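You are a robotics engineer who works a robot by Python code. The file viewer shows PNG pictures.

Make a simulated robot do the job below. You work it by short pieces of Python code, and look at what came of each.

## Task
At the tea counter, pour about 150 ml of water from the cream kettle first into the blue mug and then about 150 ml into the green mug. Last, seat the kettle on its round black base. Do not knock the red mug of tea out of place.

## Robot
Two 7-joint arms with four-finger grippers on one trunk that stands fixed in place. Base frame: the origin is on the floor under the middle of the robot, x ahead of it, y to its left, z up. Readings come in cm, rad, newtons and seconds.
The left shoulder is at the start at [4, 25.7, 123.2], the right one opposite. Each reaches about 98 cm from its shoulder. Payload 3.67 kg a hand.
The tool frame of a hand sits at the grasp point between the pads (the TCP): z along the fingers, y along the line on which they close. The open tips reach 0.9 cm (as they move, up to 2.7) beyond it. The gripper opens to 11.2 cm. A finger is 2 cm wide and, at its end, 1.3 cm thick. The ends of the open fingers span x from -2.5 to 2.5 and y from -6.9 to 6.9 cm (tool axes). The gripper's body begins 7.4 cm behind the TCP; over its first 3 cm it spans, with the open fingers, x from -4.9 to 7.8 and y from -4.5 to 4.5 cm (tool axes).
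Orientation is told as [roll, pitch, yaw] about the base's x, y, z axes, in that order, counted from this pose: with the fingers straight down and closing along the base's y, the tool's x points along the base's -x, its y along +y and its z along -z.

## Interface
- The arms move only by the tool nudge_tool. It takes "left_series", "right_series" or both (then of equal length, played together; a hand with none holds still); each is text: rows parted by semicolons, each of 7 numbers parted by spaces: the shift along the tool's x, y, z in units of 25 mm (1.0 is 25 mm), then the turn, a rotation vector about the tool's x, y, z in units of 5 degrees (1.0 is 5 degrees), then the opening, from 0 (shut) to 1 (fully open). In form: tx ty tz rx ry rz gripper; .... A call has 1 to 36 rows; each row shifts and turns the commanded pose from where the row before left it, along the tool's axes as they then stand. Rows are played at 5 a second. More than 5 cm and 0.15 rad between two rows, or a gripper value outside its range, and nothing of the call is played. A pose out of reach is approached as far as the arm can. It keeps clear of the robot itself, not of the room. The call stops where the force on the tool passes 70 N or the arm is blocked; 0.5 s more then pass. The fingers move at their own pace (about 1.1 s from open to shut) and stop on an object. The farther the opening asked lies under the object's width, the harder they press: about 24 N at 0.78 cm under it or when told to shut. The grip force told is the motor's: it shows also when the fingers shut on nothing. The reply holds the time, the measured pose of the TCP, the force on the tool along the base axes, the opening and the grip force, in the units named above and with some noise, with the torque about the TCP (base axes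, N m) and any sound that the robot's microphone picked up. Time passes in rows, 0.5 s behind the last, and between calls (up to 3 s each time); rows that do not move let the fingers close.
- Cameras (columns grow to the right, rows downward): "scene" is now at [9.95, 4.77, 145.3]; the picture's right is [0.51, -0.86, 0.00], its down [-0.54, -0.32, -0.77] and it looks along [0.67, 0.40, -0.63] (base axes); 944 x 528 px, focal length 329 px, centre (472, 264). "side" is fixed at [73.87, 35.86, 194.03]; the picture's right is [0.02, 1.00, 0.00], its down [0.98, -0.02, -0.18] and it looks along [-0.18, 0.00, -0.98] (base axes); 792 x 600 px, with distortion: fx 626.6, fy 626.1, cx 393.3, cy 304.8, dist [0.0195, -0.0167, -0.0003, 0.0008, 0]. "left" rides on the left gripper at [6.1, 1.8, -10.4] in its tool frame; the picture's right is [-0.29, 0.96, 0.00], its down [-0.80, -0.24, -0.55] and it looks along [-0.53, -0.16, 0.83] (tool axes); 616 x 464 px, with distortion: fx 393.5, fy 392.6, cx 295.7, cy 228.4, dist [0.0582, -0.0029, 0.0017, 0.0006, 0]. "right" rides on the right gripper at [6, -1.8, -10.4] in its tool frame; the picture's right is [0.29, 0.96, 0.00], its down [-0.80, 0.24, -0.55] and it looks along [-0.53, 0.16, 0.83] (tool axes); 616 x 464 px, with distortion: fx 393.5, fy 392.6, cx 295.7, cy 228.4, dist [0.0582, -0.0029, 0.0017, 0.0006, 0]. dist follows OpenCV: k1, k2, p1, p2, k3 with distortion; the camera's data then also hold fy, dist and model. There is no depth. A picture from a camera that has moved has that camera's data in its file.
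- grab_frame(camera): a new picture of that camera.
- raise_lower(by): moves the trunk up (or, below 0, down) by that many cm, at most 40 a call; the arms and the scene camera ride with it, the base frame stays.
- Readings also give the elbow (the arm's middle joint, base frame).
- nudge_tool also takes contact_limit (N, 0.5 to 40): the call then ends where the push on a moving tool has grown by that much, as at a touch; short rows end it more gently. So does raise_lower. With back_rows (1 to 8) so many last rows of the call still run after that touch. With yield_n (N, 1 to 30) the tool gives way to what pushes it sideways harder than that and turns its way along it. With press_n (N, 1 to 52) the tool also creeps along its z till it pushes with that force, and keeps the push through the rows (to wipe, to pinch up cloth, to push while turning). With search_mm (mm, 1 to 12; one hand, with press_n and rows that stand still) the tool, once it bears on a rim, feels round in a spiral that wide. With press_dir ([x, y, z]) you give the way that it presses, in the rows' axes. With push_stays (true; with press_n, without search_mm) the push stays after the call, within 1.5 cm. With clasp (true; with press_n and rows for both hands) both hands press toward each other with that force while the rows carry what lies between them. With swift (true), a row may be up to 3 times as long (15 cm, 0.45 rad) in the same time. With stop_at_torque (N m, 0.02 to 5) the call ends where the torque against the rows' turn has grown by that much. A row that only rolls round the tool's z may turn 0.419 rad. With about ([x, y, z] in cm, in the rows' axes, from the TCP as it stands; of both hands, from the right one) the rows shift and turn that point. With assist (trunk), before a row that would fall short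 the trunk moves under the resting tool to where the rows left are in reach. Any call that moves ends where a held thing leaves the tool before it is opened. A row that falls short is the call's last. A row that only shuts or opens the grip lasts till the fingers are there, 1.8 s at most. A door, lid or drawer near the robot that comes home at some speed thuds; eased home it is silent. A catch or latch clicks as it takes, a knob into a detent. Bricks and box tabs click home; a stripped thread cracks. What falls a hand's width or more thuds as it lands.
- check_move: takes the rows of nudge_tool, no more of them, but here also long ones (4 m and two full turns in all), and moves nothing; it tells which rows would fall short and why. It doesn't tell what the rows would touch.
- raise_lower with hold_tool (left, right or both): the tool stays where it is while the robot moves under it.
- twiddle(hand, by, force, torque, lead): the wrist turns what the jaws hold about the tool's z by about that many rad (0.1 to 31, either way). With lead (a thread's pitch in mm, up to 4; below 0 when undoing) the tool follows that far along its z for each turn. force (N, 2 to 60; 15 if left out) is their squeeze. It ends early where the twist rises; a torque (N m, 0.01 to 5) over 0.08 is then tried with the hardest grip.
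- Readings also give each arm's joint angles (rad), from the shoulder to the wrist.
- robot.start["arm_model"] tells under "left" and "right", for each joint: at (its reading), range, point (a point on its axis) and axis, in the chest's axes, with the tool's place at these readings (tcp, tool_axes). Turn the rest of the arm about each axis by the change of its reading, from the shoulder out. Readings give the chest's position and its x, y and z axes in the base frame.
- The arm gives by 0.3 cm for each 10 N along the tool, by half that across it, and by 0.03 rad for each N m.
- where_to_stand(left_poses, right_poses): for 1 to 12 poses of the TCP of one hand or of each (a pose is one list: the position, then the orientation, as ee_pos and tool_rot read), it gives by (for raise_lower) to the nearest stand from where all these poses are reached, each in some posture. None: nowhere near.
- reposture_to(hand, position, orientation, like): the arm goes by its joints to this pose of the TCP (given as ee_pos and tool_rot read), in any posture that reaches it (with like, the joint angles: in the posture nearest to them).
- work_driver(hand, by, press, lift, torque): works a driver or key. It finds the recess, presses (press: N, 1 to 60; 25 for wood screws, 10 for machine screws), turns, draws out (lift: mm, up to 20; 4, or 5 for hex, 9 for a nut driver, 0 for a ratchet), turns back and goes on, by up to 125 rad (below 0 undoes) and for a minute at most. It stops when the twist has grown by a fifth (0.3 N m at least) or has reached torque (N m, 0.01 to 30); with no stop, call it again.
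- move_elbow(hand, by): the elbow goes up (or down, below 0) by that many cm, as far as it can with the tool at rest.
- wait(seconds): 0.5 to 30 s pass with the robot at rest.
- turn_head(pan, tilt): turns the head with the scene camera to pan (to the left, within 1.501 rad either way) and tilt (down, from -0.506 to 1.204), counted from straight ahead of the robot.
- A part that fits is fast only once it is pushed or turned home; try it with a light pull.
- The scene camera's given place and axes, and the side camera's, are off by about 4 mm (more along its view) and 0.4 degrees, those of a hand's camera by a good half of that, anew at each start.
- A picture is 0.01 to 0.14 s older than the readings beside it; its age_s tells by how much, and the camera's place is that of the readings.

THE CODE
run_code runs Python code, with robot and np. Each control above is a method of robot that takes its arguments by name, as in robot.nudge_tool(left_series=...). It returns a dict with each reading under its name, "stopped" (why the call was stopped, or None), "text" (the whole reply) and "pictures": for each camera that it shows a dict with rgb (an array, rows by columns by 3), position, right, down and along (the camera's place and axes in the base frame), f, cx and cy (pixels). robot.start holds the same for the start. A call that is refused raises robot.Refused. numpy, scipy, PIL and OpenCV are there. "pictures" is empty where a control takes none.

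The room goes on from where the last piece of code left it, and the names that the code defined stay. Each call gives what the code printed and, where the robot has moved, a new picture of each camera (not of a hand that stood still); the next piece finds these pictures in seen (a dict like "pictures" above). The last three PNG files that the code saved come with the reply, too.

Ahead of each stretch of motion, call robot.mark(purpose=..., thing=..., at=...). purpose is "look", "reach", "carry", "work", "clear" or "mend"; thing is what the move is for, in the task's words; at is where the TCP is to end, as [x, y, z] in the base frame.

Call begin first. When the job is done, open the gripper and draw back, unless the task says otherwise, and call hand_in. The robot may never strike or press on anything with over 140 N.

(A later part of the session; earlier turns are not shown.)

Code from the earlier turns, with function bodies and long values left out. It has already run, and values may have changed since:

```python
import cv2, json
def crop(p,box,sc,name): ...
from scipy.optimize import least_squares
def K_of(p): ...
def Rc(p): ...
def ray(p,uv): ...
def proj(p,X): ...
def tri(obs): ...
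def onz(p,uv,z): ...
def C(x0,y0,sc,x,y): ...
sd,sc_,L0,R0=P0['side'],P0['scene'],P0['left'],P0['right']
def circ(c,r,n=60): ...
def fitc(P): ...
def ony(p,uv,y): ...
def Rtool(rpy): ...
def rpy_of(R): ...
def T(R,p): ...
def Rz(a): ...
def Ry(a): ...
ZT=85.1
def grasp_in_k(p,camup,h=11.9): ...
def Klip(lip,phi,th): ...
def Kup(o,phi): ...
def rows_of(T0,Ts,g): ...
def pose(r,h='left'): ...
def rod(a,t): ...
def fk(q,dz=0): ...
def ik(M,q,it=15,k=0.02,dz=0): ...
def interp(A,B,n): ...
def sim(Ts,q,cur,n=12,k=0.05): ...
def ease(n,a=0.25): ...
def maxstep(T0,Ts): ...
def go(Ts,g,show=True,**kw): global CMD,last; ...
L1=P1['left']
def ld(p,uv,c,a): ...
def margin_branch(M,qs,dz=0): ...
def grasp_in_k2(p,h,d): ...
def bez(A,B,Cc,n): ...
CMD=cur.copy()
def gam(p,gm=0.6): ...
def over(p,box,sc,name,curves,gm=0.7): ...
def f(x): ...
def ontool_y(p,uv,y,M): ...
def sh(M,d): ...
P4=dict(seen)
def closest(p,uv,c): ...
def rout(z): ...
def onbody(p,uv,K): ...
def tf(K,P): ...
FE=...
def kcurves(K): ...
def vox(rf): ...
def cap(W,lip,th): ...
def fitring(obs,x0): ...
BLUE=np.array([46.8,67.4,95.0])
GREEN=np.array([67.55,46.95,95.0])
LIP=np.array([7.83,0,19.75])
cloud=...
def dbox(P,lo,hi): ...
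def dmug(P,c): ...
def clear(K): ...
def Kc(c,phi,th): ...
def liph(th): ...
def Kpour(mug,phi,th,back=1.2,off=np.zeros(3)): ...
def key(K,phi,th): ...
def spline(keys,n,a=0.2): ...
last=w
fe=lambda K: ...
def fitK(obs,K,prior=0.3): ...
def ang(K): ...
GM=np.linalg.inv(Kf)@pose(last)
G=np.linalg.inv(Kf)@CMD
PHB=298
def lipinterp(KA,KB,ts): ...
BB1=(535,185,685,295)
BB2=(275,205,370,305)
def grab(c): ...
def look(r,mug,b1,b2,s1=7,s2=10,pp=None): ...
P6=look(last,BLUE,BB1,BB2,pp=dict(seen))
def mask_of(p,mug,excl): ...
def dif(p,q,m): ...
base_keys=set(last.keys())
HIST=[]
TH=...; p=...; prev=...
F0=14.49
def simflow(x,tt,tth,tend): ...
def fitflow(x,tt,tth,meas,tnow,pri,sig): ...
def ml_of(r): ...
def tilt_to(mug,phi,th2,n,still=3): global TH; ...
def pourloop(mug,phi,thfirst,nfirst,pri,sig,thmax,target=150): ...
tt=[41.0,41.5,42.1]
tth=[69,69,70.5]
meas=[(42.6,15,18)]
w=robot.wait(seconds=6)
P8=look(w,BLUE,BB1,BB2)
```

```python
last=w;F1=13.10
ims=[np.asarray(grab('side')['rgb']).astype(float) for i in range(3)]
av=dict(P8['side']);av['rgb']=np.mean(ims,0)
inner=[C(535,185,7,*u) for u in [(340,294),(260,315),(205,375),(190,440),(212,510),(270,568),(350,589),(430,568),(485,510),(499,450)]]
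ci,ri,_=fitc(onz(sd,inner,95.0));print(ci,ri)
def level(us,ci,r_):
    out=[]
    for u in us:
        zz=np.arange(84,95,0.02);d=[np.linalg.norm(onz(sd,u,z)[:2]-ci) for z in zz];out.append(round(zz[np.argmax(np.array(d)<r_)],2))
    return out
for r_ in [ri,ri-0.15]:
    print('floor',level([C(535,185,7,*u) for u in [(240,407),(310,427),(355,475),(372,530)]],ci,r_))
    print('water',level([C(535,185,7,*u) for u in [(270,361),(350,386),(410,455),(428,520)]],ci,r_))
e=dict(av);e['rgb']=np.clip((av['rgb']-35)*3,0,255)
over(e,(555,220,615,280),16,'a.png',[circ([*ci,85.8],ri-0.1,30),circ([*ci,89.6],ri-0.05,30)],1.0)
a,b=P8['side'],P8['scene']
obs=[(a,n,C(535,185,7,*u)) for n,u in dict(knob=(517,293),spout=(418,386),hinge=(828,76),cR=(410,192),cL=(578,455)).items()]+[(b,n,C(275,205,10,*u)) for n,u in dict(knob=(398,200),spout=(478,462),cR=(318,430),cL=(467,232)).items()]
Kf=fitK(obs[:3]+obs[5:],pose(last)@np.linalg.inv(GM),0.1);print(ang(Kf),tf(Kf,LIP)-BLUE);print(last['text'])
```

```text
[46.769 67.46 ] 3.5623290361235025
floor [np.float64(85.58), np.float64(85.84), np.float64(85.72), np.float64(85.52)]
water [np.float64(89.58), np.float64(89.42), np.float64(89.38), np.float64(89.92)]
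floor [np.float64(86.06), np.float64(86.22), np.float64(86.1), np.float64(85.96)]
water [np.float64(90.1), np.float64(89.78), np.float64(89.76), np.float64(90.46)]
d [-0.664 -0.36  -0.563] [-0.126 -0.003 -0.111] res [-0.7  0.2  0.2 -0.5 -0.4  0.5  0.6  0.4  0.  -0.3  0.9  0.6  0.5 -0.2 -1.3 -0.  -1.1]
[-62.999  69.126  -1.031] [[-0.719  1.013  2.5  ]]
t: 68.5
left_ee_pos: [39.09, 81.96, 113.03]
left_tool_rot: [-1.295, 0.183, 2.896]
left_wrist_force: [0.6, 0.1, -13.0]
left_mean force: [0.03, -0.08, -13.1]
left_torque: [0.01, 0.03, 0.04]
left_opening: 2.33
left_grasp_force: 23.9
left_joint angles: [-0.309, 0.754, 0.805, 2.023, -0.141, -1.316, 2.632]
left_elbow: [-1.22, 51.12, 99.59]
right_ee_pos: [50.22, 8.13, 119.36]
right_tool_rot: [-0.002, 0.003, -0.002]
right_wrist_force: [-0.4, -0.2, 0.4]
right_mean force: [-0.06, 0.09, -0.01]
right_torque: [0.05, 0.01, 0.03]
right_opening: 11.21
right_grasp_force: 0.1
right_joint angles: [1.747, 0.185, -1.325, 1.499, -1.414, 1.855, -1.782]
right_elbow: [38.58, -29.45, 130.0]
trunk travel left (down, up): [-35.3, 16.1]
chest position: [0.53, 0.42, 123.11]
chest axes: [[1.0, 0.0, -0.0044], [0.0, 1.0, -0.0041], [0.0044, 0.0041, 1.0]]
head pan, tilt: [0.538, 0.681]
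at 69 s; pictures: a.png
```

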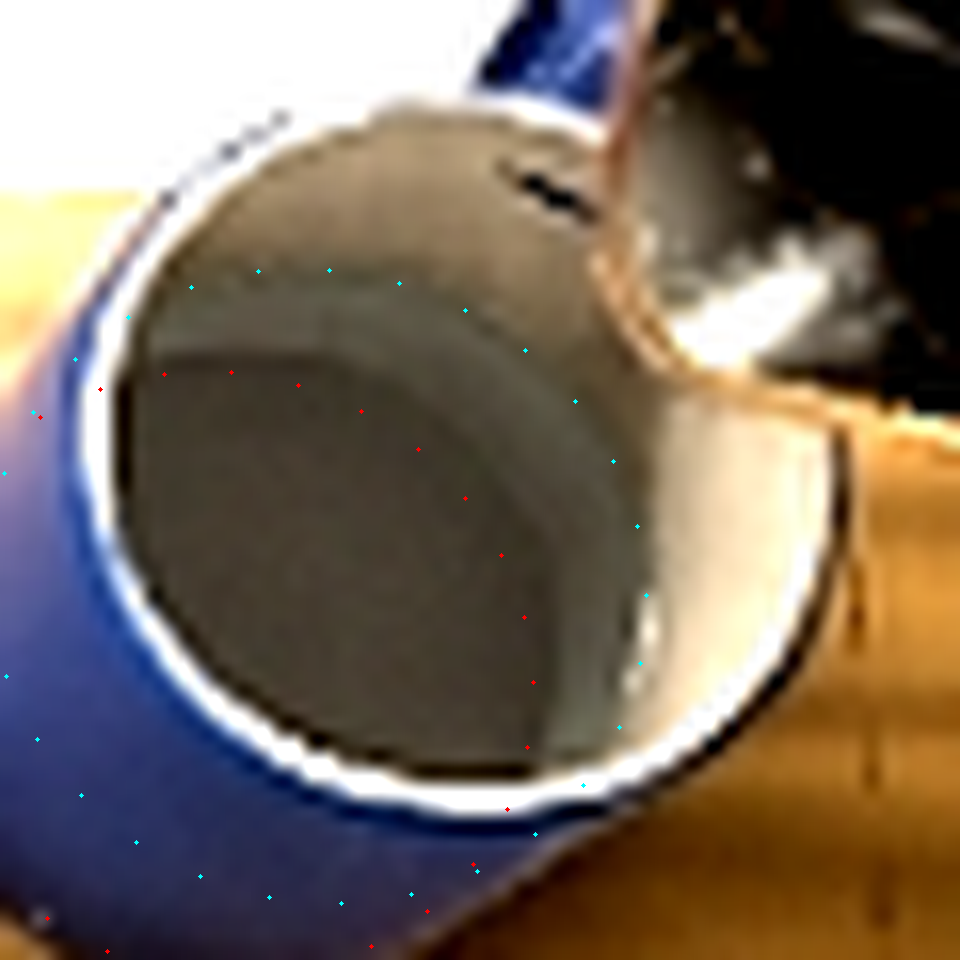

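```python
PHG=270
keys=[key(Kpour(BLUE,PHB,TH),PHB,TH),[41.3,76,109,297,62],[51,65,111,285,59],[65,60.5,108.5,273,62],key(Kpour(GREEN,PHG,69),PHG,69)]
print(np.array(keys))
Kp,v=spline(keys,30,0.22)
for K,vv in list(zip(Kp,v))[::2]+[(Kp[-1],v[-1])]: print(np.round(vv,1),np.round(clear(K),1))
for th in [75,80,85]: print(th,np.round(clear(Kpour(GREEN,PHG,th)),1))
Ts=[k@G for k in Kp];print(maxstep(CMD,Ts))
print(robot.check_move(left_series=rows_of(CMD,Ts+[Kpour(GREEN,PHG,th)@G for th in range(72,88,3)],0))['text'])
_=sim(Ts[2::3]+[Kpour(GREEN,PHG,82)@G],np.array(last['left_joint angles']),CMD,4,0.01)
```

```text
[[ 40.649  78.968 101.189 298.     69.1  ]
 [ 41.3    76.    109.    297.     62.   ]
 [ 51.     65.    111.    285.     59.   ]
 [ 65.     60.5   108.5   273.     62.   ]
 [ 67.55   60.058 101.173 270.     69.   ]]
[ 40.6  79.  101.2 298.   69.1] [21.9  2.3 26.2  5.7  6.3 53.8 44.4]
[ 40.7  78.8 102.3 298.   68.1] [21.9  3.6 26.2  6.6  6.3 53.4 44.4]
[ 40.8  78.  105.3 297.8  65.5] [22.   5.9 26.3  9.3  6.2 52.1 44.3]
[ 41.1  76.6 108.5 297.2  62.6] [22.   7.8 26.3 12.1  5.7 50.1 44.1]
[ 42.1  74.4 109.6 295.9  61.1] [20.8  7.3 25.1 13.   4.7 47.7 43.4]
[ 44.4  71.1 110.4 292.9  60. ] [18.7  5.7 22.7 13.7  5.  44.2 41.4]
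[ 47.6  67.7 110.8 288.9  59.3] [16.9  4.2 20.  14.1  8.2 40.6 38.7]
[ 50.9  65.1 111.  285.2  59. ] [16.   4.3 17.8 14.2 11.  38.  35.1]
[ 54.6  63.4 110.8 281.7  59.2] [15.9  4.5 15.8 14.1 12.6 36.3 30.8]
[ 58.9  62.  110.3 278.1  59.9] [16.   5.7 13.1 13.6 14.  35.4 25.7]
[ 62.9  61.  109.4 274.9  61. ] [16.3  7.8 10.8 12.8 15.1 35.2 21.2]
[ 65.4  60.4 108.2 272.6  62.3] [16.4  9.2  9.2 11.7 15.7 35.4 18.4]
[ 66.8  60.2 105.1 271.   65.3] [15.   9.4  6.4  9.  16.1 36.1 16.6]
[ 67.4  60.1 102.2 270.2  68. ] [13.3  9.2  3.6  6.3 16.3 37.1 15.9]
[ 67.5  60.1 101.2 270.   69. ] [12.7  9.2  2.3  5.4 16.4 37.5 15.8]
[ 67.6  60.1 101.2 270.   69. ] [12.7  9.2  2.3  5.4 16.4 37.5 15.8]
75 [12.5  9.6  2.   7.1 17.3 37.  15.8]
80 [12.4 10.1  2.   8.7 18.2 36.5 15.8]
85 [12.2 10.8  2.  10.3 19.3 35.8 15.8]
(np.float64(2.5), 0.036)
every row is in reach
[ 38.7  81.7 114.3] [-0.27  0.76  0.8   2.01 -0.13 -1.35  2.62] e0.000 elb [ -0.  52. 100.] wr [ 33.  61. 120.]
[ 38.6  81.1 118.8] [-0.18  0.82  0.83  2.03 -0.02 -1.46  2.55] e0.000 elb [  2.  53. 101.] wr [ 32.  61. 126.]
[ 39.6  78.7 121.2] [-0.12  0.86  0.81  2.06  0.03 -1.54  2.55] e0.000 elb [  4.  54. 102.] wr [ 32.  59. 129.]
[ 43.7  74.1 122. ] [-0.04  0.9   0.69  2.09  0.08 -1.59  2.59] e0.000 elb [  6.  55. 103.] wr [ 35.  56. 130.]
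[ 49.1  70.2 122.3] [ 0.08  0.96  0.51  2.06  0.13 -1.59  2.65] e0.000 elb [  8.  55. 105.] wr [ 38.  53. 131.]
[ 55.5  67.8 122. ] [ 0.24  1.01  0.28  1.96  0.15 -1.52  2.7 ] e0.000 elb [ 11.  56. 107.] wr [ 43.  51. 130.]
[ 62.1  65.9 120.9] [ 0.45  0.99  0.04  1.82  0.13 -1.41  2.69] e0.000 elb [ 15.  55. 107.] wr [ 48.  50. 129.]
[ 65.7  64.7 118.6] [ 0.49  0.94 -0.05  1.76  0.07 -1.32  2.68] e0.000 elb [ 17.  54. 106.] wr [ 51.  50. 126.]
[ 67.1  63.6 114.3] [ 0.42  0.91 -0.08  1.74 -0.05 -1.22  2.72] e0.000 elb [ 16.  53. 105.] wr [ 52.  48. 120.]
[ 67.2  63.4 113.3] [ 0.4   0.9  -0.08  1.74 -0.08 -1.2   2.72] e0.000 elb [ 16.  53. 104.] wr [ 52.  48. 119.]
[ 67.2  59.4 116. ] [ 0.42  0.89 -0.19  1.81 -0.29 -1.24  2.69] e0.000 elb [ 16.  53. 104.] wr [ 52.  43. 118.]
at 69 s; pictures: scene, side
```

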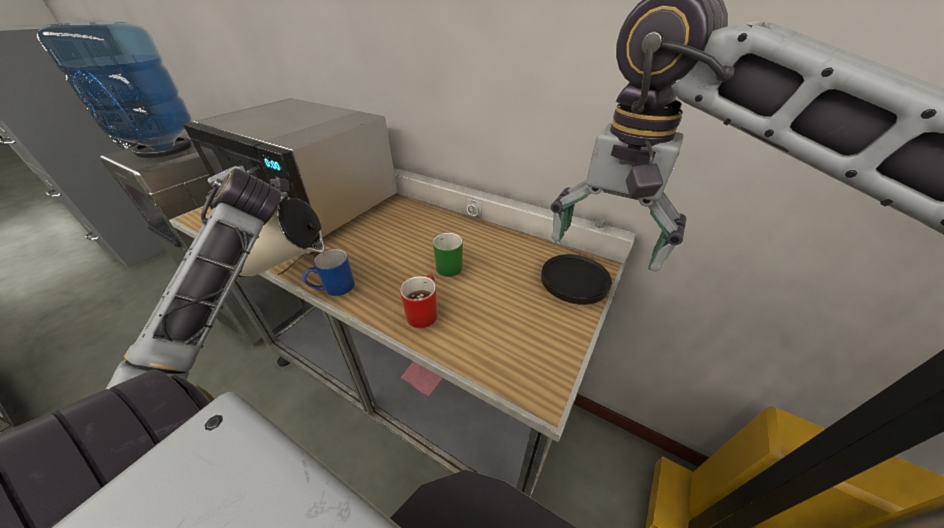

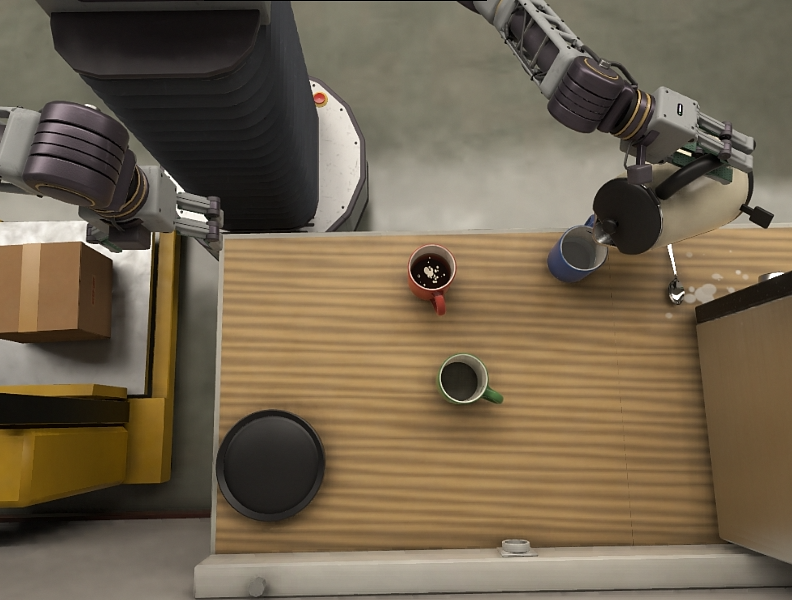

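```python
robot.mark(purpose='carry',thing='cream kettle',at=list(map(float,Ts[-1][:3,3])))
r=go(Ts,0.0);TH=69
w=robot.wait(seconds=3);print(w['left_mean force'],w['t']);last=w
GB1=(410,315,560,435);GB2=(390,185,490,285)
P9=look(w,GREEN,GB1,GB2)
```

```text
t: 75.1
left_ee_pos: [67.24, 63.51, 113.1]
left_tool_rot: [-1.284, 0.19, 2.417]
left_wrist_force: [1.1, 0.4, -14.0]
left_torque: [0.02, 0.02, -0.01]
left_opening: 2.33
left_grasp_force: 23.9
left_joint angles: [0.379, 0.806, 0.007, 1.766, -0.115, -1.206, 2.628]
left_elbow: [16.09, 51.02, 101.84]
right_ee_pos: [50.24, 8.11, 119.35]
right_tool_rot: [-0.002, 0.003, -0.002]
right_wrist_force: [0.3, 0.9, -0.1]
right_torque: [0.01, -0.04, -0.01]
right_opening: 11.21
right_grasp_force: 0.0
right_joint angles: [1.749, 0.183, -1.325, 1.503, -1.412, 1.855, -1.777]
right_elbow: [38.21, -28.74, 130.11]
left joints allow a turn about the tool's z of: [6.283, -1.571]
trunk travel left (down, up): [-35.3, 16.1]
chest position: [0.67, 0.48, 123.16]
chest axes: [[1.0, 0.0, -0.006], [0.0, 1.0, -0.0034], [0.006, 0.0034, 1.0]]
head pan, tilt: [0.538, 0.681]
err [ 0.059  0.128 -0.183] [-0.698  0.219 -0.236]
[0.05, 0.01, -13.12] 78.1
kettle [-89.288  68.758   0.78 ] [[-0.306  1.066  2.617]]
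at 78 s; pictures: scene, left, side, a.png, b.png
```

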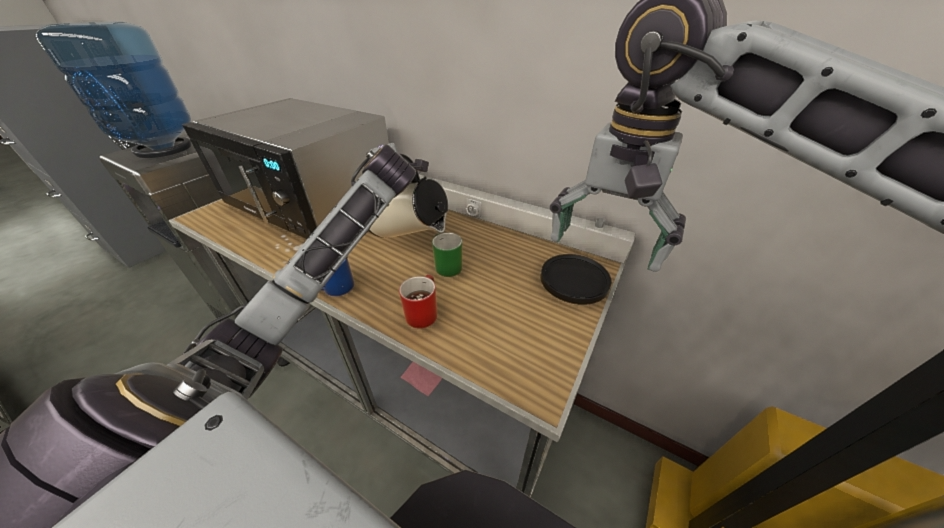

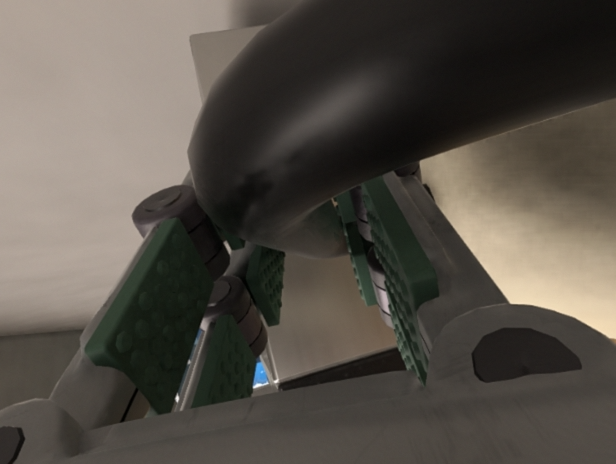

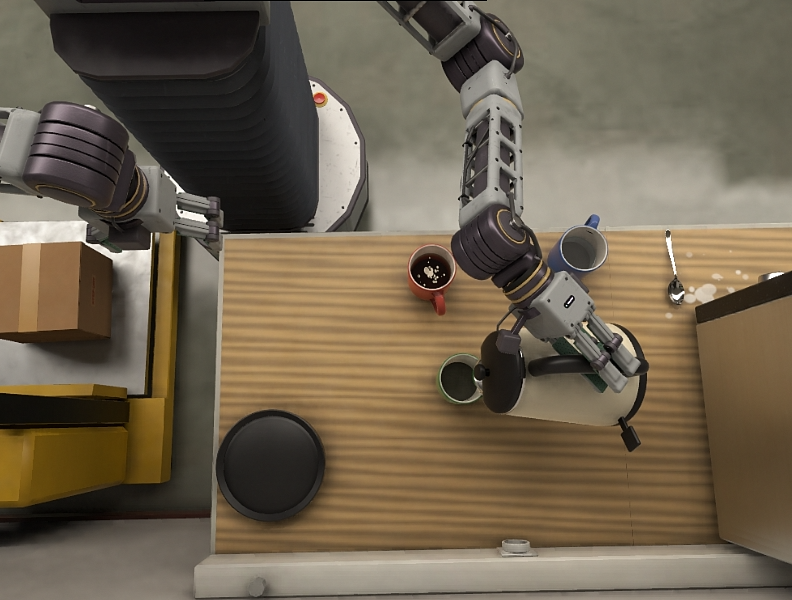

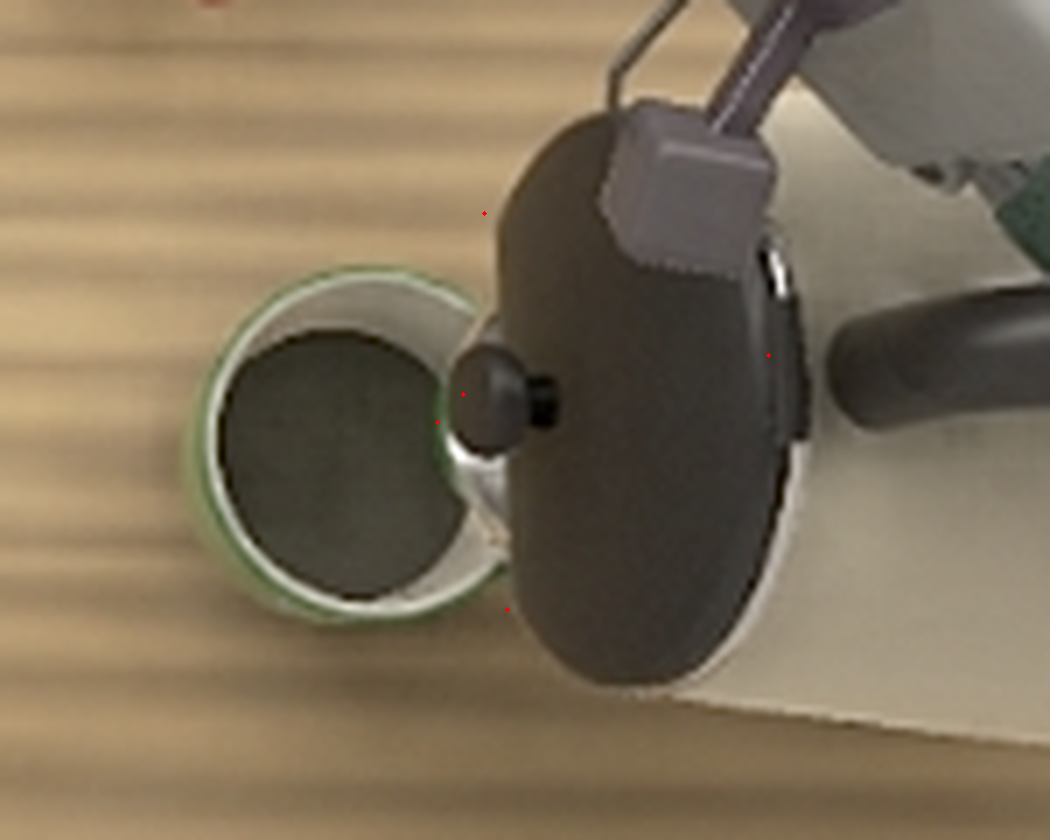

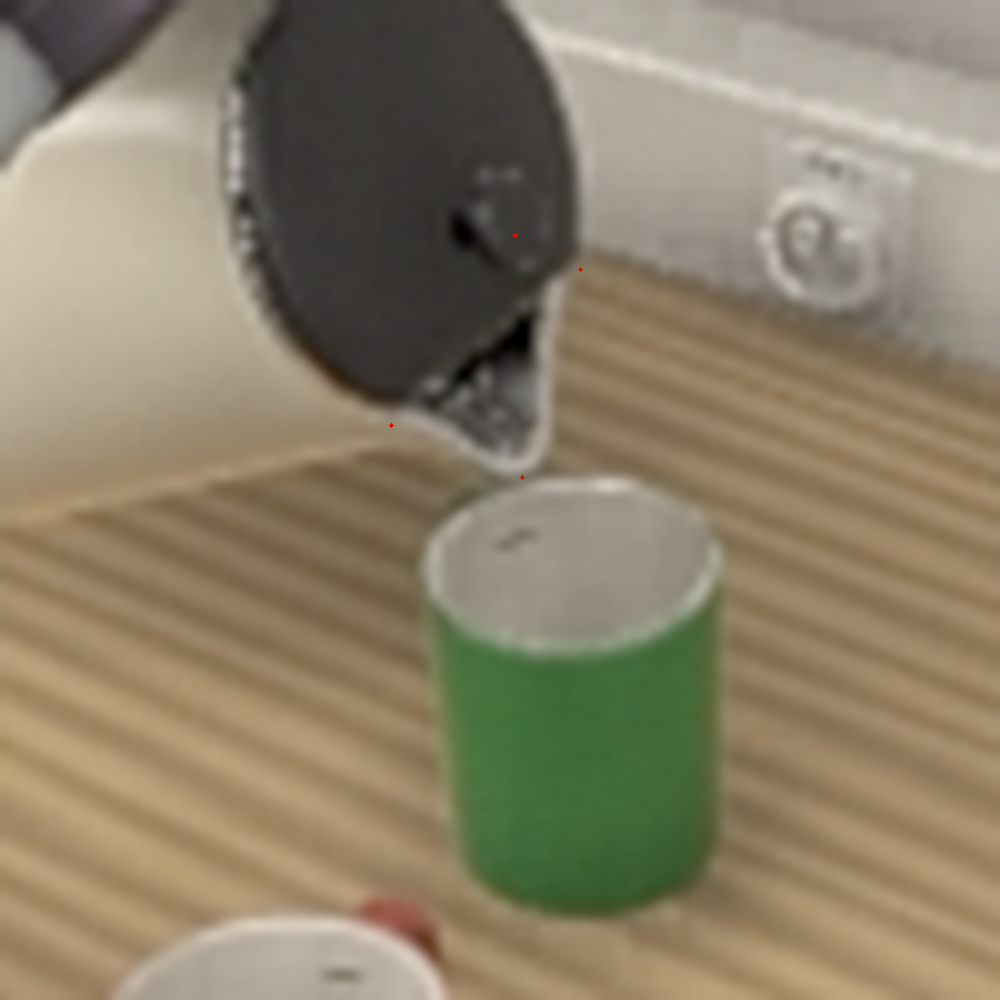

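```python
F0=13.11
robot.mark(purpose='work',thing='pour water into the green mug',at=list(map(float,(Kpour(GREEN,PHG,79.2)@G)[:3,3])))
tt=[last['t']];tth=[69];meas=[]
xG=pourloop(GREEN,PHG,79.3,18,np.array([73.8,-4.27,36]),np.array([0.5,0.25,3]),83,target=153)
THG_end=TH
r=tilt_to(GREEN,PHG,TH-6,4,0)
w=robot.wait(seconds=5);print('final',ml_of(w),w['left_mean force'],w['t']);last=w
P10=look(w,GREEN,GB1,GB2)
```

```text
82.4 79.3 meas 67 V 68 Q 28.9 [73.56 -4.12 36.99]
83.3 79.3 meas 58 V 79 Q 21.5 [73.68 -4.21 36.36]
84.1 79.3 meas 78 V 91 Q 17.3 [73.72 -4.23 36.15]
85.0 79.3 meas 80 V 99 Q 13.7 [73.8  -4.27 35.69]
85.9 79.3 meas 118 V 115 Q 11.3 [73.76 -4.25 35.97]
86.7 79.3 meas 101 V 119 Q 9.5 [73.81 -4.27 35.62]
87.6 79.3 meas 124 V 127 Q 8.3 [73.8  -4.27 35.65]
88.4 79.3 meas 138 V 135 Q 7.1 [73.78 -4.27 35.81]
89.3 79.3 meas 103 V 135 Q 6.0 [73.88 -4.25 35.15]
90.4 79.89999999999999 meas 119 V 142 Q 7.7 [73.94 -4.24 34.68]
91.3 79.89999999999999 meas 115 V 143 Q 6.5 [74.01 -4.21 34.1 ]
92.1 79.89999999999999 meas 145 V 148 Q 5.7 [74.02 -4.21 34.08]
final 141.69215086646267 [0.04, 0.13, -11.72] 98.4
kettle [-88.717  74.      1.602] [[-0.241  0.959  2.065]]
at 98 s; pictures: scene, left, side, a.png, b.png
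```

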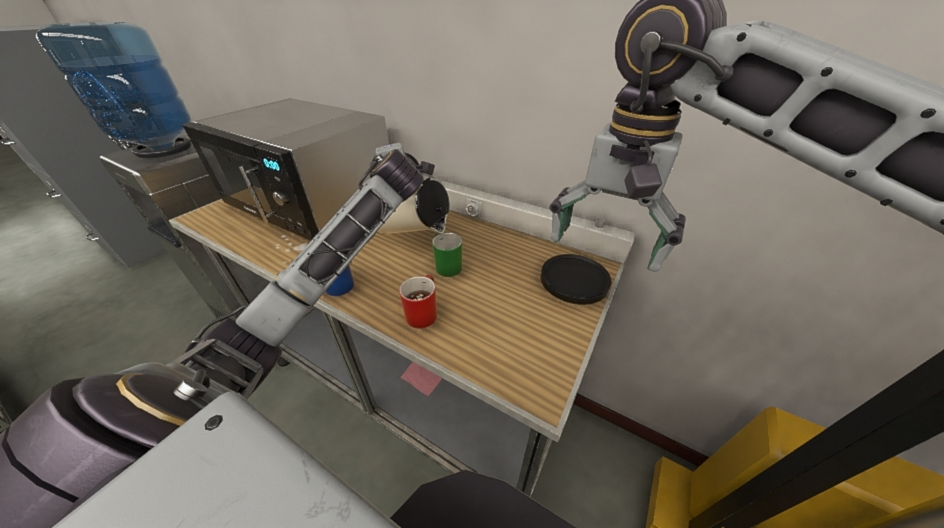

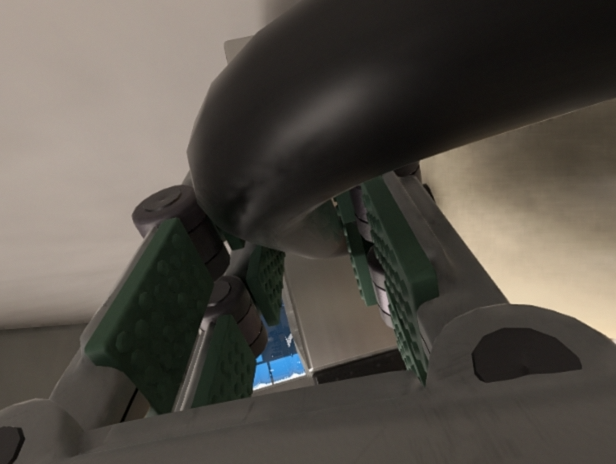

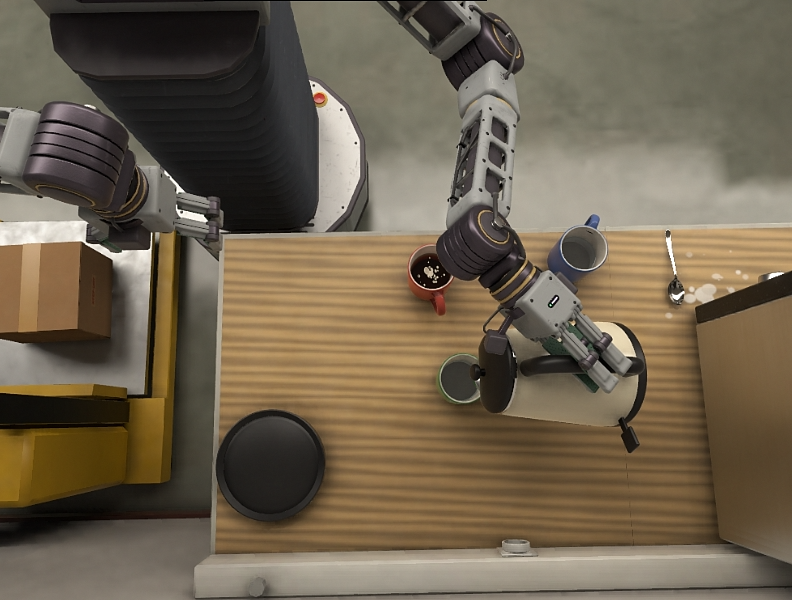

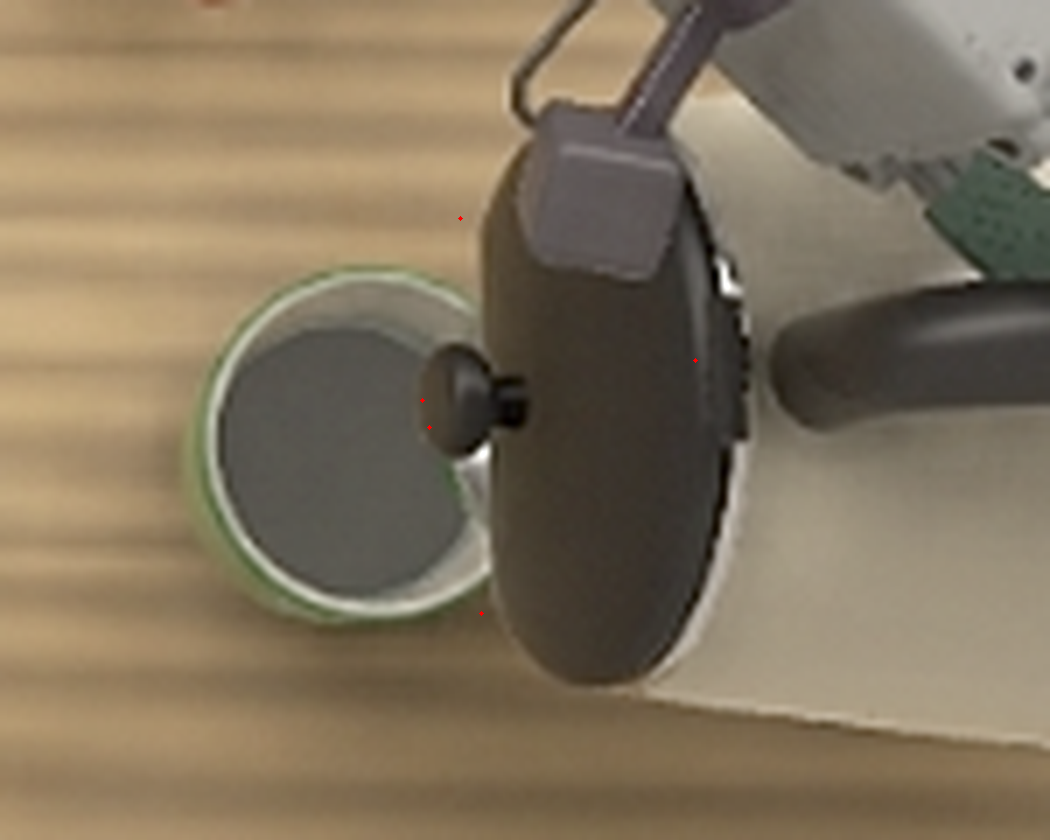

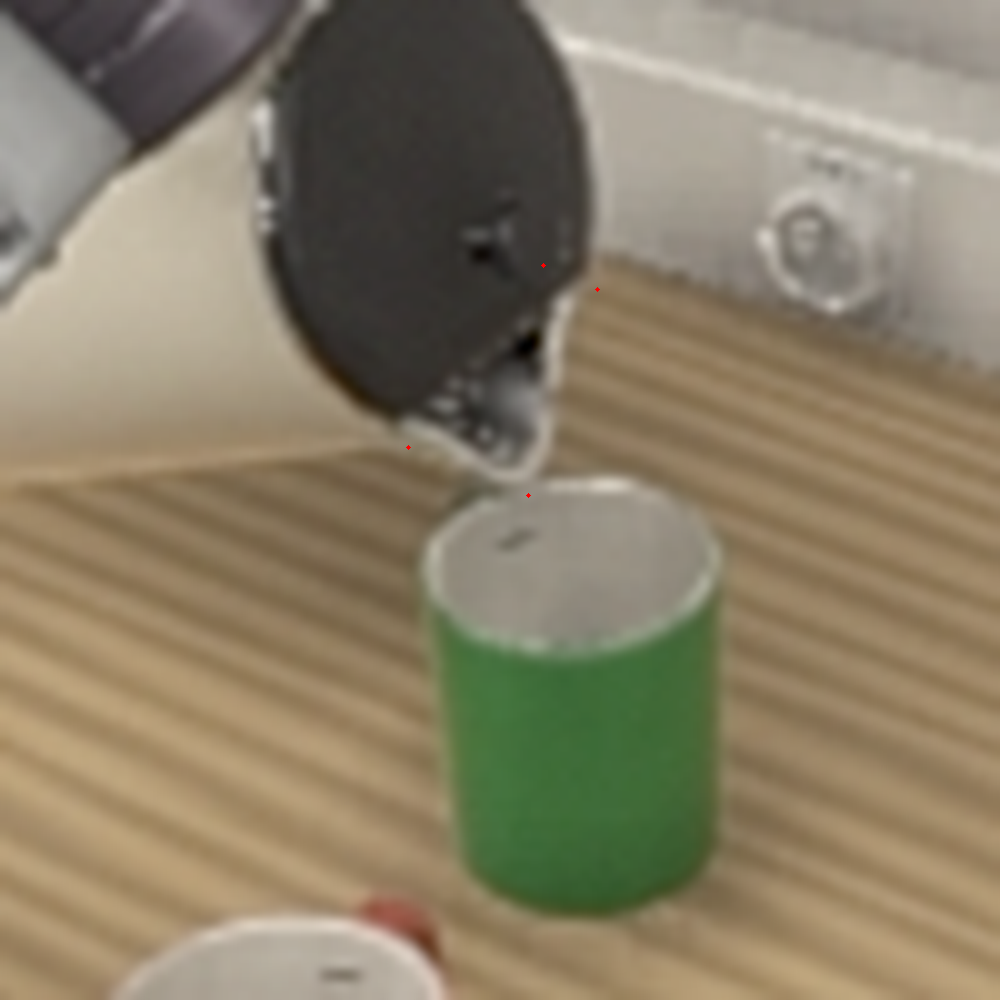

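```python
in_s=[C(195,390,6,*u) for u in [(460,156),(330,190),(230,275),(178,400),(180,520),(240,650),(340,725),(450,745),(570,715),(680,620),(738,470),(722,330),(600,192)]]
in_r=[C(200,205,6,*u) for u in [(165,430),(190,330),(300,225),(490,180),(680,228),(790,330),(824,445),(790,560),(680,650),(500,685),(330,650),(210,560)]]
out_s=[C(195,390,6,*u) for u in [(126,460),(150,590),(230,710),(330,772),(450,790),(580,760),(700,665),(770,520),(160,310),(260,180)]]
out_r=[C(200,205,6,*u) for u in [(113,430),(140,540),(230,650),(360,715),(500,732),(640,712),(780,635),(855,530),(872,440),(490,156),(350,182),(640,182)]]
out_c=[C(420,230,5,*u) for u in [(607,200),(635,152),(690,126),(750,120),(830,135),(900,175),(945,225),(953,262)]]
out_l=[C(130,120,3.5,*u) for u in [(68,830),(95,885),(170,930),(260,945),(340,927),(400,878),(414,835)]]
print('inner',fitring([(sd,in_s),(R0,in_r)],[80.7,15.1,86.7,8]))
print('outer',fitring([(sd,out_s),(R0,out_r),(sc_,out_c),(L0,out_l)],[80.7,15.1,87.5,9.4]),fitring([(sd,out_s),(R0,out_r)],[80.7,15.1,87.5,9.4]))
for z in [86.5,87,87.5,88]:
    print(z,[np.round(np.r_[fitc(onz(p,u,z))[0],fitc(onz(p,u,z))[1]],2) for p,u in [(sd,in_s),(R0,in_r),(sd,out_s),(R0,out_r),(L0,out_l)]])
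over(P4['left'],(0,80,180,360),3.5,'a.png',[circ([80.6,15.1,86.8],8.0),circ([80.6,15.1,87.6],9.4),circ([80.6,15.1,ZT],9.4)],0.55)
over(L1,(0,80,200,310),4,'b.png',[circ([80.6,15.1,86.8],8.0),circ([80.6,15.1,87.6],9.4),circ([80.6,15.1,ZT],9.4)],0.55)
```

```text
inner (array([80.608, 15.248, 86.717,  7.908]), np.float64(0.077))
outer (array([80.672, 15.248, 87.405,  8.983]), np.float64(0.284)) (array([80.662, 15.222, 87.27 ,  8.977]), np.float64(0.085))
86.5 [array([80.59, 15.27,  7.91]), array([80.82, 15.23,  7.97]), array([80.59, 15.19,  9.12]), array([81.36, 15.32,  9.13]), array([81.17, 14.8 ,  9.14])]
87 [array([80.56, 15.37,  7.87]), array([80.4 , 15.12,  7.88]), array([80.56, 15.29,  9.08]), array([80.93, 15.21,  9.03]), array([80.61, 15.16,  9.04])]
87.5 [array([80.53, 15.46,  7.83]), array([79.97, 15.02,  7.79]), array([80.53, 15.39,  9.03]), array([80.5 , 15.11,  8.92]), array([80.06, 15.53,  8.95])]
88 [array([80.5 , 15.56,  7.8 ]), array([79.55, 14.92,  7.7 ]), array([80.5 , 15.48,  8.99]), array([80.07, 15.  ,  8.82]), array([79.51, 15.89,  8.86])]
at 98 s; pictures: a.png, b.png
```

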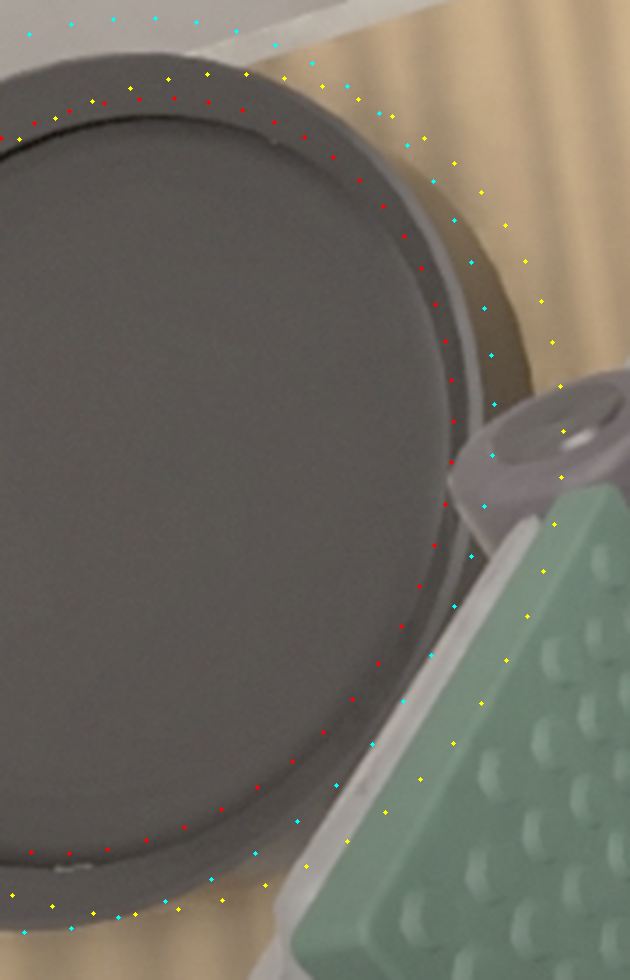

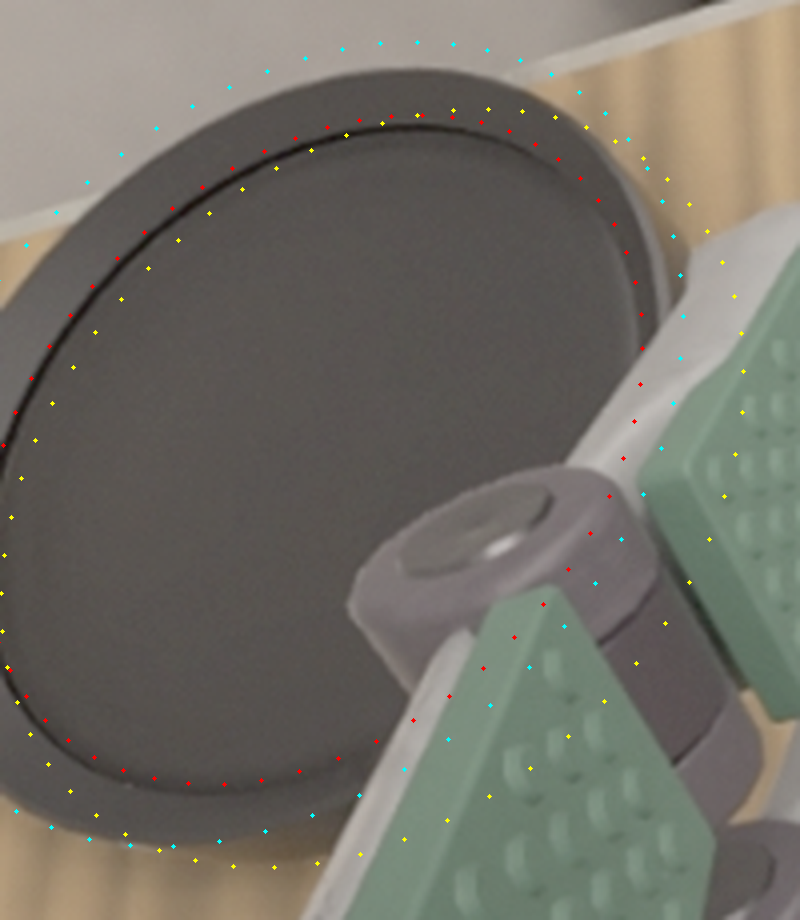

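```python
BASE=np.array([80.65,15.25,86.6])
for PHS in [270,262]:
    Kend=Kup(BASE+[-0.2,0,3.2],PHS)
    keys=[key(Kpour(GREEN,PHG,TH),PHG,TH),[68.8,58.5,108,270,60],[73,48,110.8,269,32],[78,29,109,PHS,6],[80.1,17,105,PHS,0],key(Kend,PHS,0)]
    Kp,v=spline(keys,34,0.22)
    if PHS==270:
        for K,vv in list(zip(Kp,v))[::2]+[(Kp[-1],v[-1])]: print(np.round(vv,1),np.round(clear(K),1))
    Ts=[k@G for k in Kp];print(maxstep(CMD,Ts),np.round(clear(Kp[-1]),1))
    print(robot.check_move(left_series=rows_of(CMD,Ts+[Kup(BASE-[0,0,0.5],PHS)@G,Kup(BASE,PHS)@G@T(np.eye(3),[0,0,-9])],0))['text'])
    _=sim(Ts[3::3]+[Kup(BASE,PHS)@G],np.array(last['left_joint angles']),CMD,4,0.01)
```

```text
[ 67.6  59.7 102.  270.   73.8] [12.6  9.5  2.1  6.8 17.1 37.  15.7]
[ 67.7  59.7 102.8 270.   72.4] [13.2  9.8  3.2  7.4 17.  36.7 15.6]
[ 68.   59.4 105.1 270.   68. ] [15.2 10.7  5.9  9.2 17.  35.8 15.3]
[ 68.7  58.6 107.8 270.   60.8] [17.4 12.2  7.8 11.2 17.4 35.  14.6]
[ 69.8  56.8 109.2 269.8  52.4] [17.9 13.7  7.2 12.  18.1 33.4 13.5]
[ 71.1  53.5 110.2 269.4  43.6] [17.  16.1  4.9 12.6 20.4 31.1 12.1]
[ 72.4  49.7 110.7 269.1  35.4] [15.8 19.   3.3 13.1 23.8 28.9 10.8]
[ 73.6  46.1 110.8 269.   28.4] [15.1 21.9  3.6 13.3 27.3 27.2  9.5]
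[ 74.8  42.1 110.5 269.3  21.6] [15.1 25.2  4.8 13.4 31.4 25.5  8.4]
[ 76.   37.8 110.2 269.6  15.3] [16.  29.   6.  13.4 35.9 24.1  7.3]
[ 77.   33.4 109.6 269.9   9.9] [17.7 33.2  6.8 13.4 40.7 22.8  6.2]
[ 78.   28.9 109.  270.    5.9] [20.1 36.6  9.6 13.2 45.6 21.7  5.3]
[ 79.   23.7 108.  270.    2.7] [23.4 40.5 12.7 12.5 51.1 20.9  4.3]
[ 79.8  18.8 106.3 270.    0.4] [26.8 44.4 15.7 11.1 56.3 21.   3.5]
[ 80.2  16.3 103.8 270.    0. ] [28.7 46.4 17.5  8.7 58.8 21.8  3.1]
[ 80.4  15.4 100.9 270.    0. ] [29.4 47.1 18.2  5.8 59.7 22.8  2.9]
[ 80.4  15.3  99.8 270.    0. ] [29.5 47.3 18.3  4.7 59.8 23.2  2.9]
[ 80.4  15.2  99.8 270.    0. ] [29.5 47.3 18.3  4.7 59.8 23.2  2.8]
(np.float64(2.85), 0.077) [29.5 47.3 18.3  4.7 59.8 23.2  2.8]
every row is in reach
[ 67.4  62.6 116. ] [ 0.45  0.79 -0.02  1.75 -0.14 -1.23  2.59] e0.000 elb [ 17.  51. 102.] wr [ 52.  47. 121.]
[ 68.3  63.6 119.3] [ 0.6   0.76  0.01  1.68  0.   -1.32  2.52] e0.000 elb [ 21.  50. 104.] wr [ 53.  49. 127.]
[ 70.1  62.7 119.8] [ 0.73  0.69  0.03  1.58  0.11 -1.41  2.52] e0.000 elb [ 24.  48. 105.] wr [ 55.  51. 131.]
[ 72.2  59.2 119. ] [ 0.83  0.59  0.05  1.51  0.16 -1.5   2.57] e0.000 elb [ 28.  45. 106.] wr [ 57.  50. 132.]
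[ 74.   54.9 117.1] [ 0.86  0.49  0.07  1.47  0.18 -1.55  2.66] e0.000 elb [ 29.  43. 105.] wr [ 59.  48. 132.]
[ 75.7  49.5 114.6] [ 0.87  0.39  0.08  1.45  0.19 -1.58  2.77] e0.000 elb [ 31.  39. 105.] wr [ 61.  45. 130.]
[ 77.2  43.3 112.2] [ 0.85  0.28  0.09  1.45  0.17 -1.58  2.87] e0.000 elb [ 31.  36. 103.] wr [ 62.  41. 128.]
[ 78.6  36.1 109.8] [ 0.83  0.17  0.06  1.45  0.13 -1.55  2.97] e0.000 elb [ 32.  32. 102.] wr [ 64.  35. 126.]
[ 79.7  29.7 106.4] [ 0.8   0.02  0.07  1.43  0.02 -1.49  3.  ] e0.006 elb [ 31.  27. 101.] wr [ 65.  30. 123.]
[ 80.   27.9 102.1] [ 0.74 -0.03  0.08  1.41 -0.03 -1.41  3.  ] e0.001 elb [30. 25. 99.] wr [ 65.  28. 118.]
[ 80.1  27.7 101. ] [ 0.73 -0.04  0.09  1.41 -0.03 -1.39  3.  ] e0.000 elb [30. 25. 99.] wr [ 65.  28. 117.]
[80.3 27.7 97.8] [ 0.69 -0.04  0.1   1.38 -0.04 -1.33  2.99] e0.000 elb [29. 25. 98.] wr [ 65.  28. 114.]
(np.float64(2.86), 0.077) [29.5 48.6 19.6  4.7 60.  23.2  2.3]
every row is in reach
[ 67.4  62.6 116. ] [ 0.45  0.79 -0.02  1.75 -0.14 -1.23  2.59] e0.000 elb [ 17.  51. 102.] wr [ 52.  47. 121.]
[ 68.3  63.6 119.3] [ 0.6   0.76  0.01  1.68  0.   -1.32  2.52] e0.000 elb [ 21.  50. 104.] wr [ 53.  49. 127.]
[ 70.1  62.7 119.8] [ 0.73  0.68  0.03  1.58  0.1  -1.42  2.52] e0.000 elb [ 24.  48. 105.] wr [ 55.  51. 131.]
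[ 72.2  59.2 119. ] [ 0.83  0.59  0.05  1.51  0.16 -1.5   2.58] e0.000 elb [ 28.  45. 106.] wr [ 57.  50. 132.]
[ 74.3  54.9 117.1] [ 0.87  0.49  0.07  1.46  0.2  -1.54  2.64] e0.000 elb [ 29.  43. 106.] wr [ 59.  49. 132.]
[ 76.7  49.5 114.6] [ 0.89  0.4   0.09  1.4   0.25 -1.55  2.68] e0.000 elb [ 31.  40. 105.] wr [ 61.  47. 130.]
[ 78.8  43.3 112.2] [ 0.9   0.3   0.09  1.36  0.28 -1.54  2.74] e0.000 elb [ 32.  36. 105.] wr [ 64.  43. 128.]
[ 80.3  36.1 109.8] [ 0.88  0.19  0.07  1.35  0.24 -1.52  2.84] e0.000 elb [ 33.  33. 104.] wr [ 65.  37. 126.]
[ 81.4  29.6 106.4] [ 0.85  0.1   0.03  1.34  0.19 -1.46  2.91] e0.000 elb [ 32.  29. 102.] wr [ 67.  32. 123.]
[ 81.8  27.8 102.1] [ 0.79  0.07  0.02  1.32  0.17 -1.38  2.92] e0.000 elb [ 31.  28. 101.] wr [ 67.  30. 118.]
[ 81.8  27.7 101. ] [ 0.78  0.06  0.03  1.31  0.16 -1.36  2.91] e0.000 elb [ 31.  28. 100.] wr [ 67.  30. 117.]
[82.  27.7 97.8] [ 0.74  0.05  0.04  1.28  0.15 -1.3   2.9 ] e0.000 elb [30. 28. 99.] wr [ 67.  30. 114.]
at 98 s; pictures: scene, side
```

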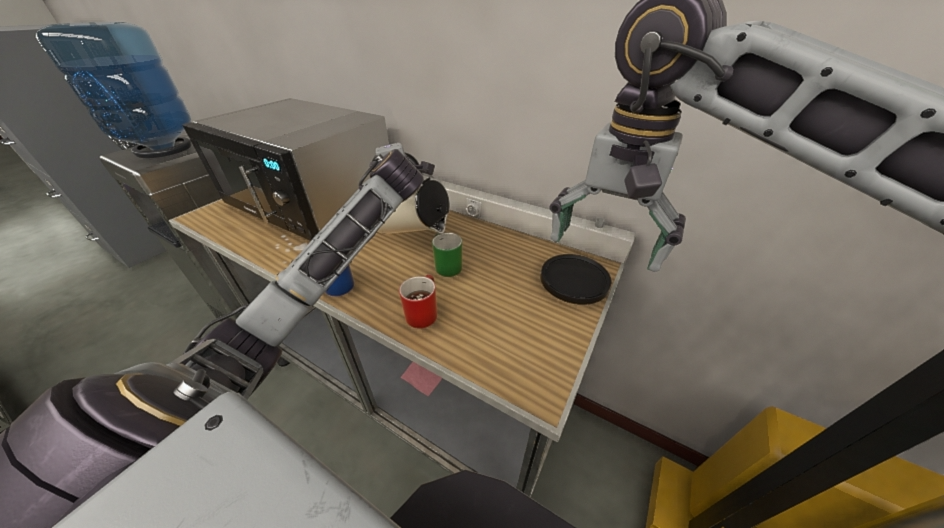

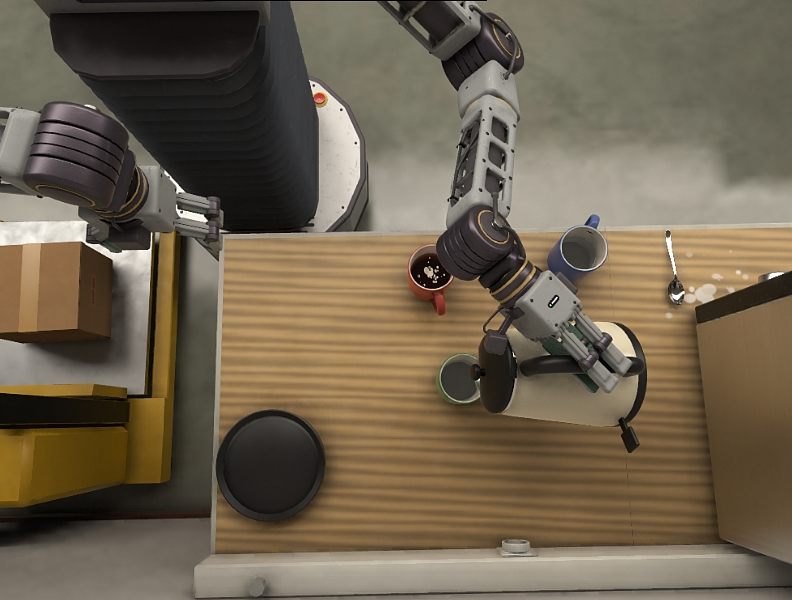

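```python
robot.mark(purpose='carry',thing='cream kettle onto its round black base',at=list(map(float,(Kup(BASE,PHS)@G)[:3,3])))
r=go(Ts+[Ts[-1]]*2,0.0)
P11={c:grab(c) for c in ['side','scene','right']}
Kn=pose(last)@np.linalg.inv(GM);print(ang(Kn),Kn[:3,3])
bc=[circ(BASE+[0,0,0.7],9.0)]
def kc2(K): return [tf(K,np.array(list(FE.values()))),tf(K,circ([0,0,0.2],7.6,40)),tf(K,circ([0,0,20.3],5.85,40))]
SB=(170,380,380,570);CB=(520,175,660,320);RB=(190,190,420,400)
over(P11['side'],SB,5,'a.png',kc2(Kn)+bc);over(P11['scene'],CB,7,'b.png',kc2(Kn)+bc);over(P11['right'],RB,5,'c.png',kc2(Kn)+bc)
```

```text
t: 105.7
left_ee_pos: [81.9, 27.57, 101.02]
left_tool_rot: [-0.046, 0.738, 2.915]
left_wrist_force: [0.4, -0.1, -11.5]
left_mean force: [0.51, 0.29, -11.76]
left_torque: [1.18, -0.16, -0.04]
left_opening: 2.35
left_grasp_force: 23.5
left_joint angles: [0.773, -0.059, 0.168, 1.356, 0.04, -1.396, 2.8]
left_elbow: [30.55, 24.15, 100.22]
right_ee_pos: [50.15, 8.0, 119.41]
right_tool_rot: [-0.002, 0.003, 0.0]
right_wrist_force: [0.3, -0.6, 1.2]
right_mean force: [0.42, 0.13, -0.11]
right_torque: [-0.01, 0.02, -0.01]
right_opening: 11.21
right_grasp_force: 0.0
right_joint angles: [1.751, 0.178, -1.325, 1.499, -1.412, 1.857, -1.775]
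right_elbow: [38.68, -28.92, 130.04]
left joints allow a turn about the tool's z of: [6.283, -0.349]
trunk travel left (down, up): [-35.3, 16.1]
chest position: [0.81, 0.19, 123.06]
chest axes: [[1.0, 0.0, -0.0069], [0.0, 1.0, -0.0011], [0.0069, 0.0011, 1.0]]
head pan, tilt: [0.538, 0.681]
err [ 0.076 -0.106 -0.017] [-0.32   0.073 -0.518]
[-97.971   0.131  -0.051] [80.13  15.491 90.067]
at 106 s; pictures: scene, left, side, a.png, b.png, c.png
```

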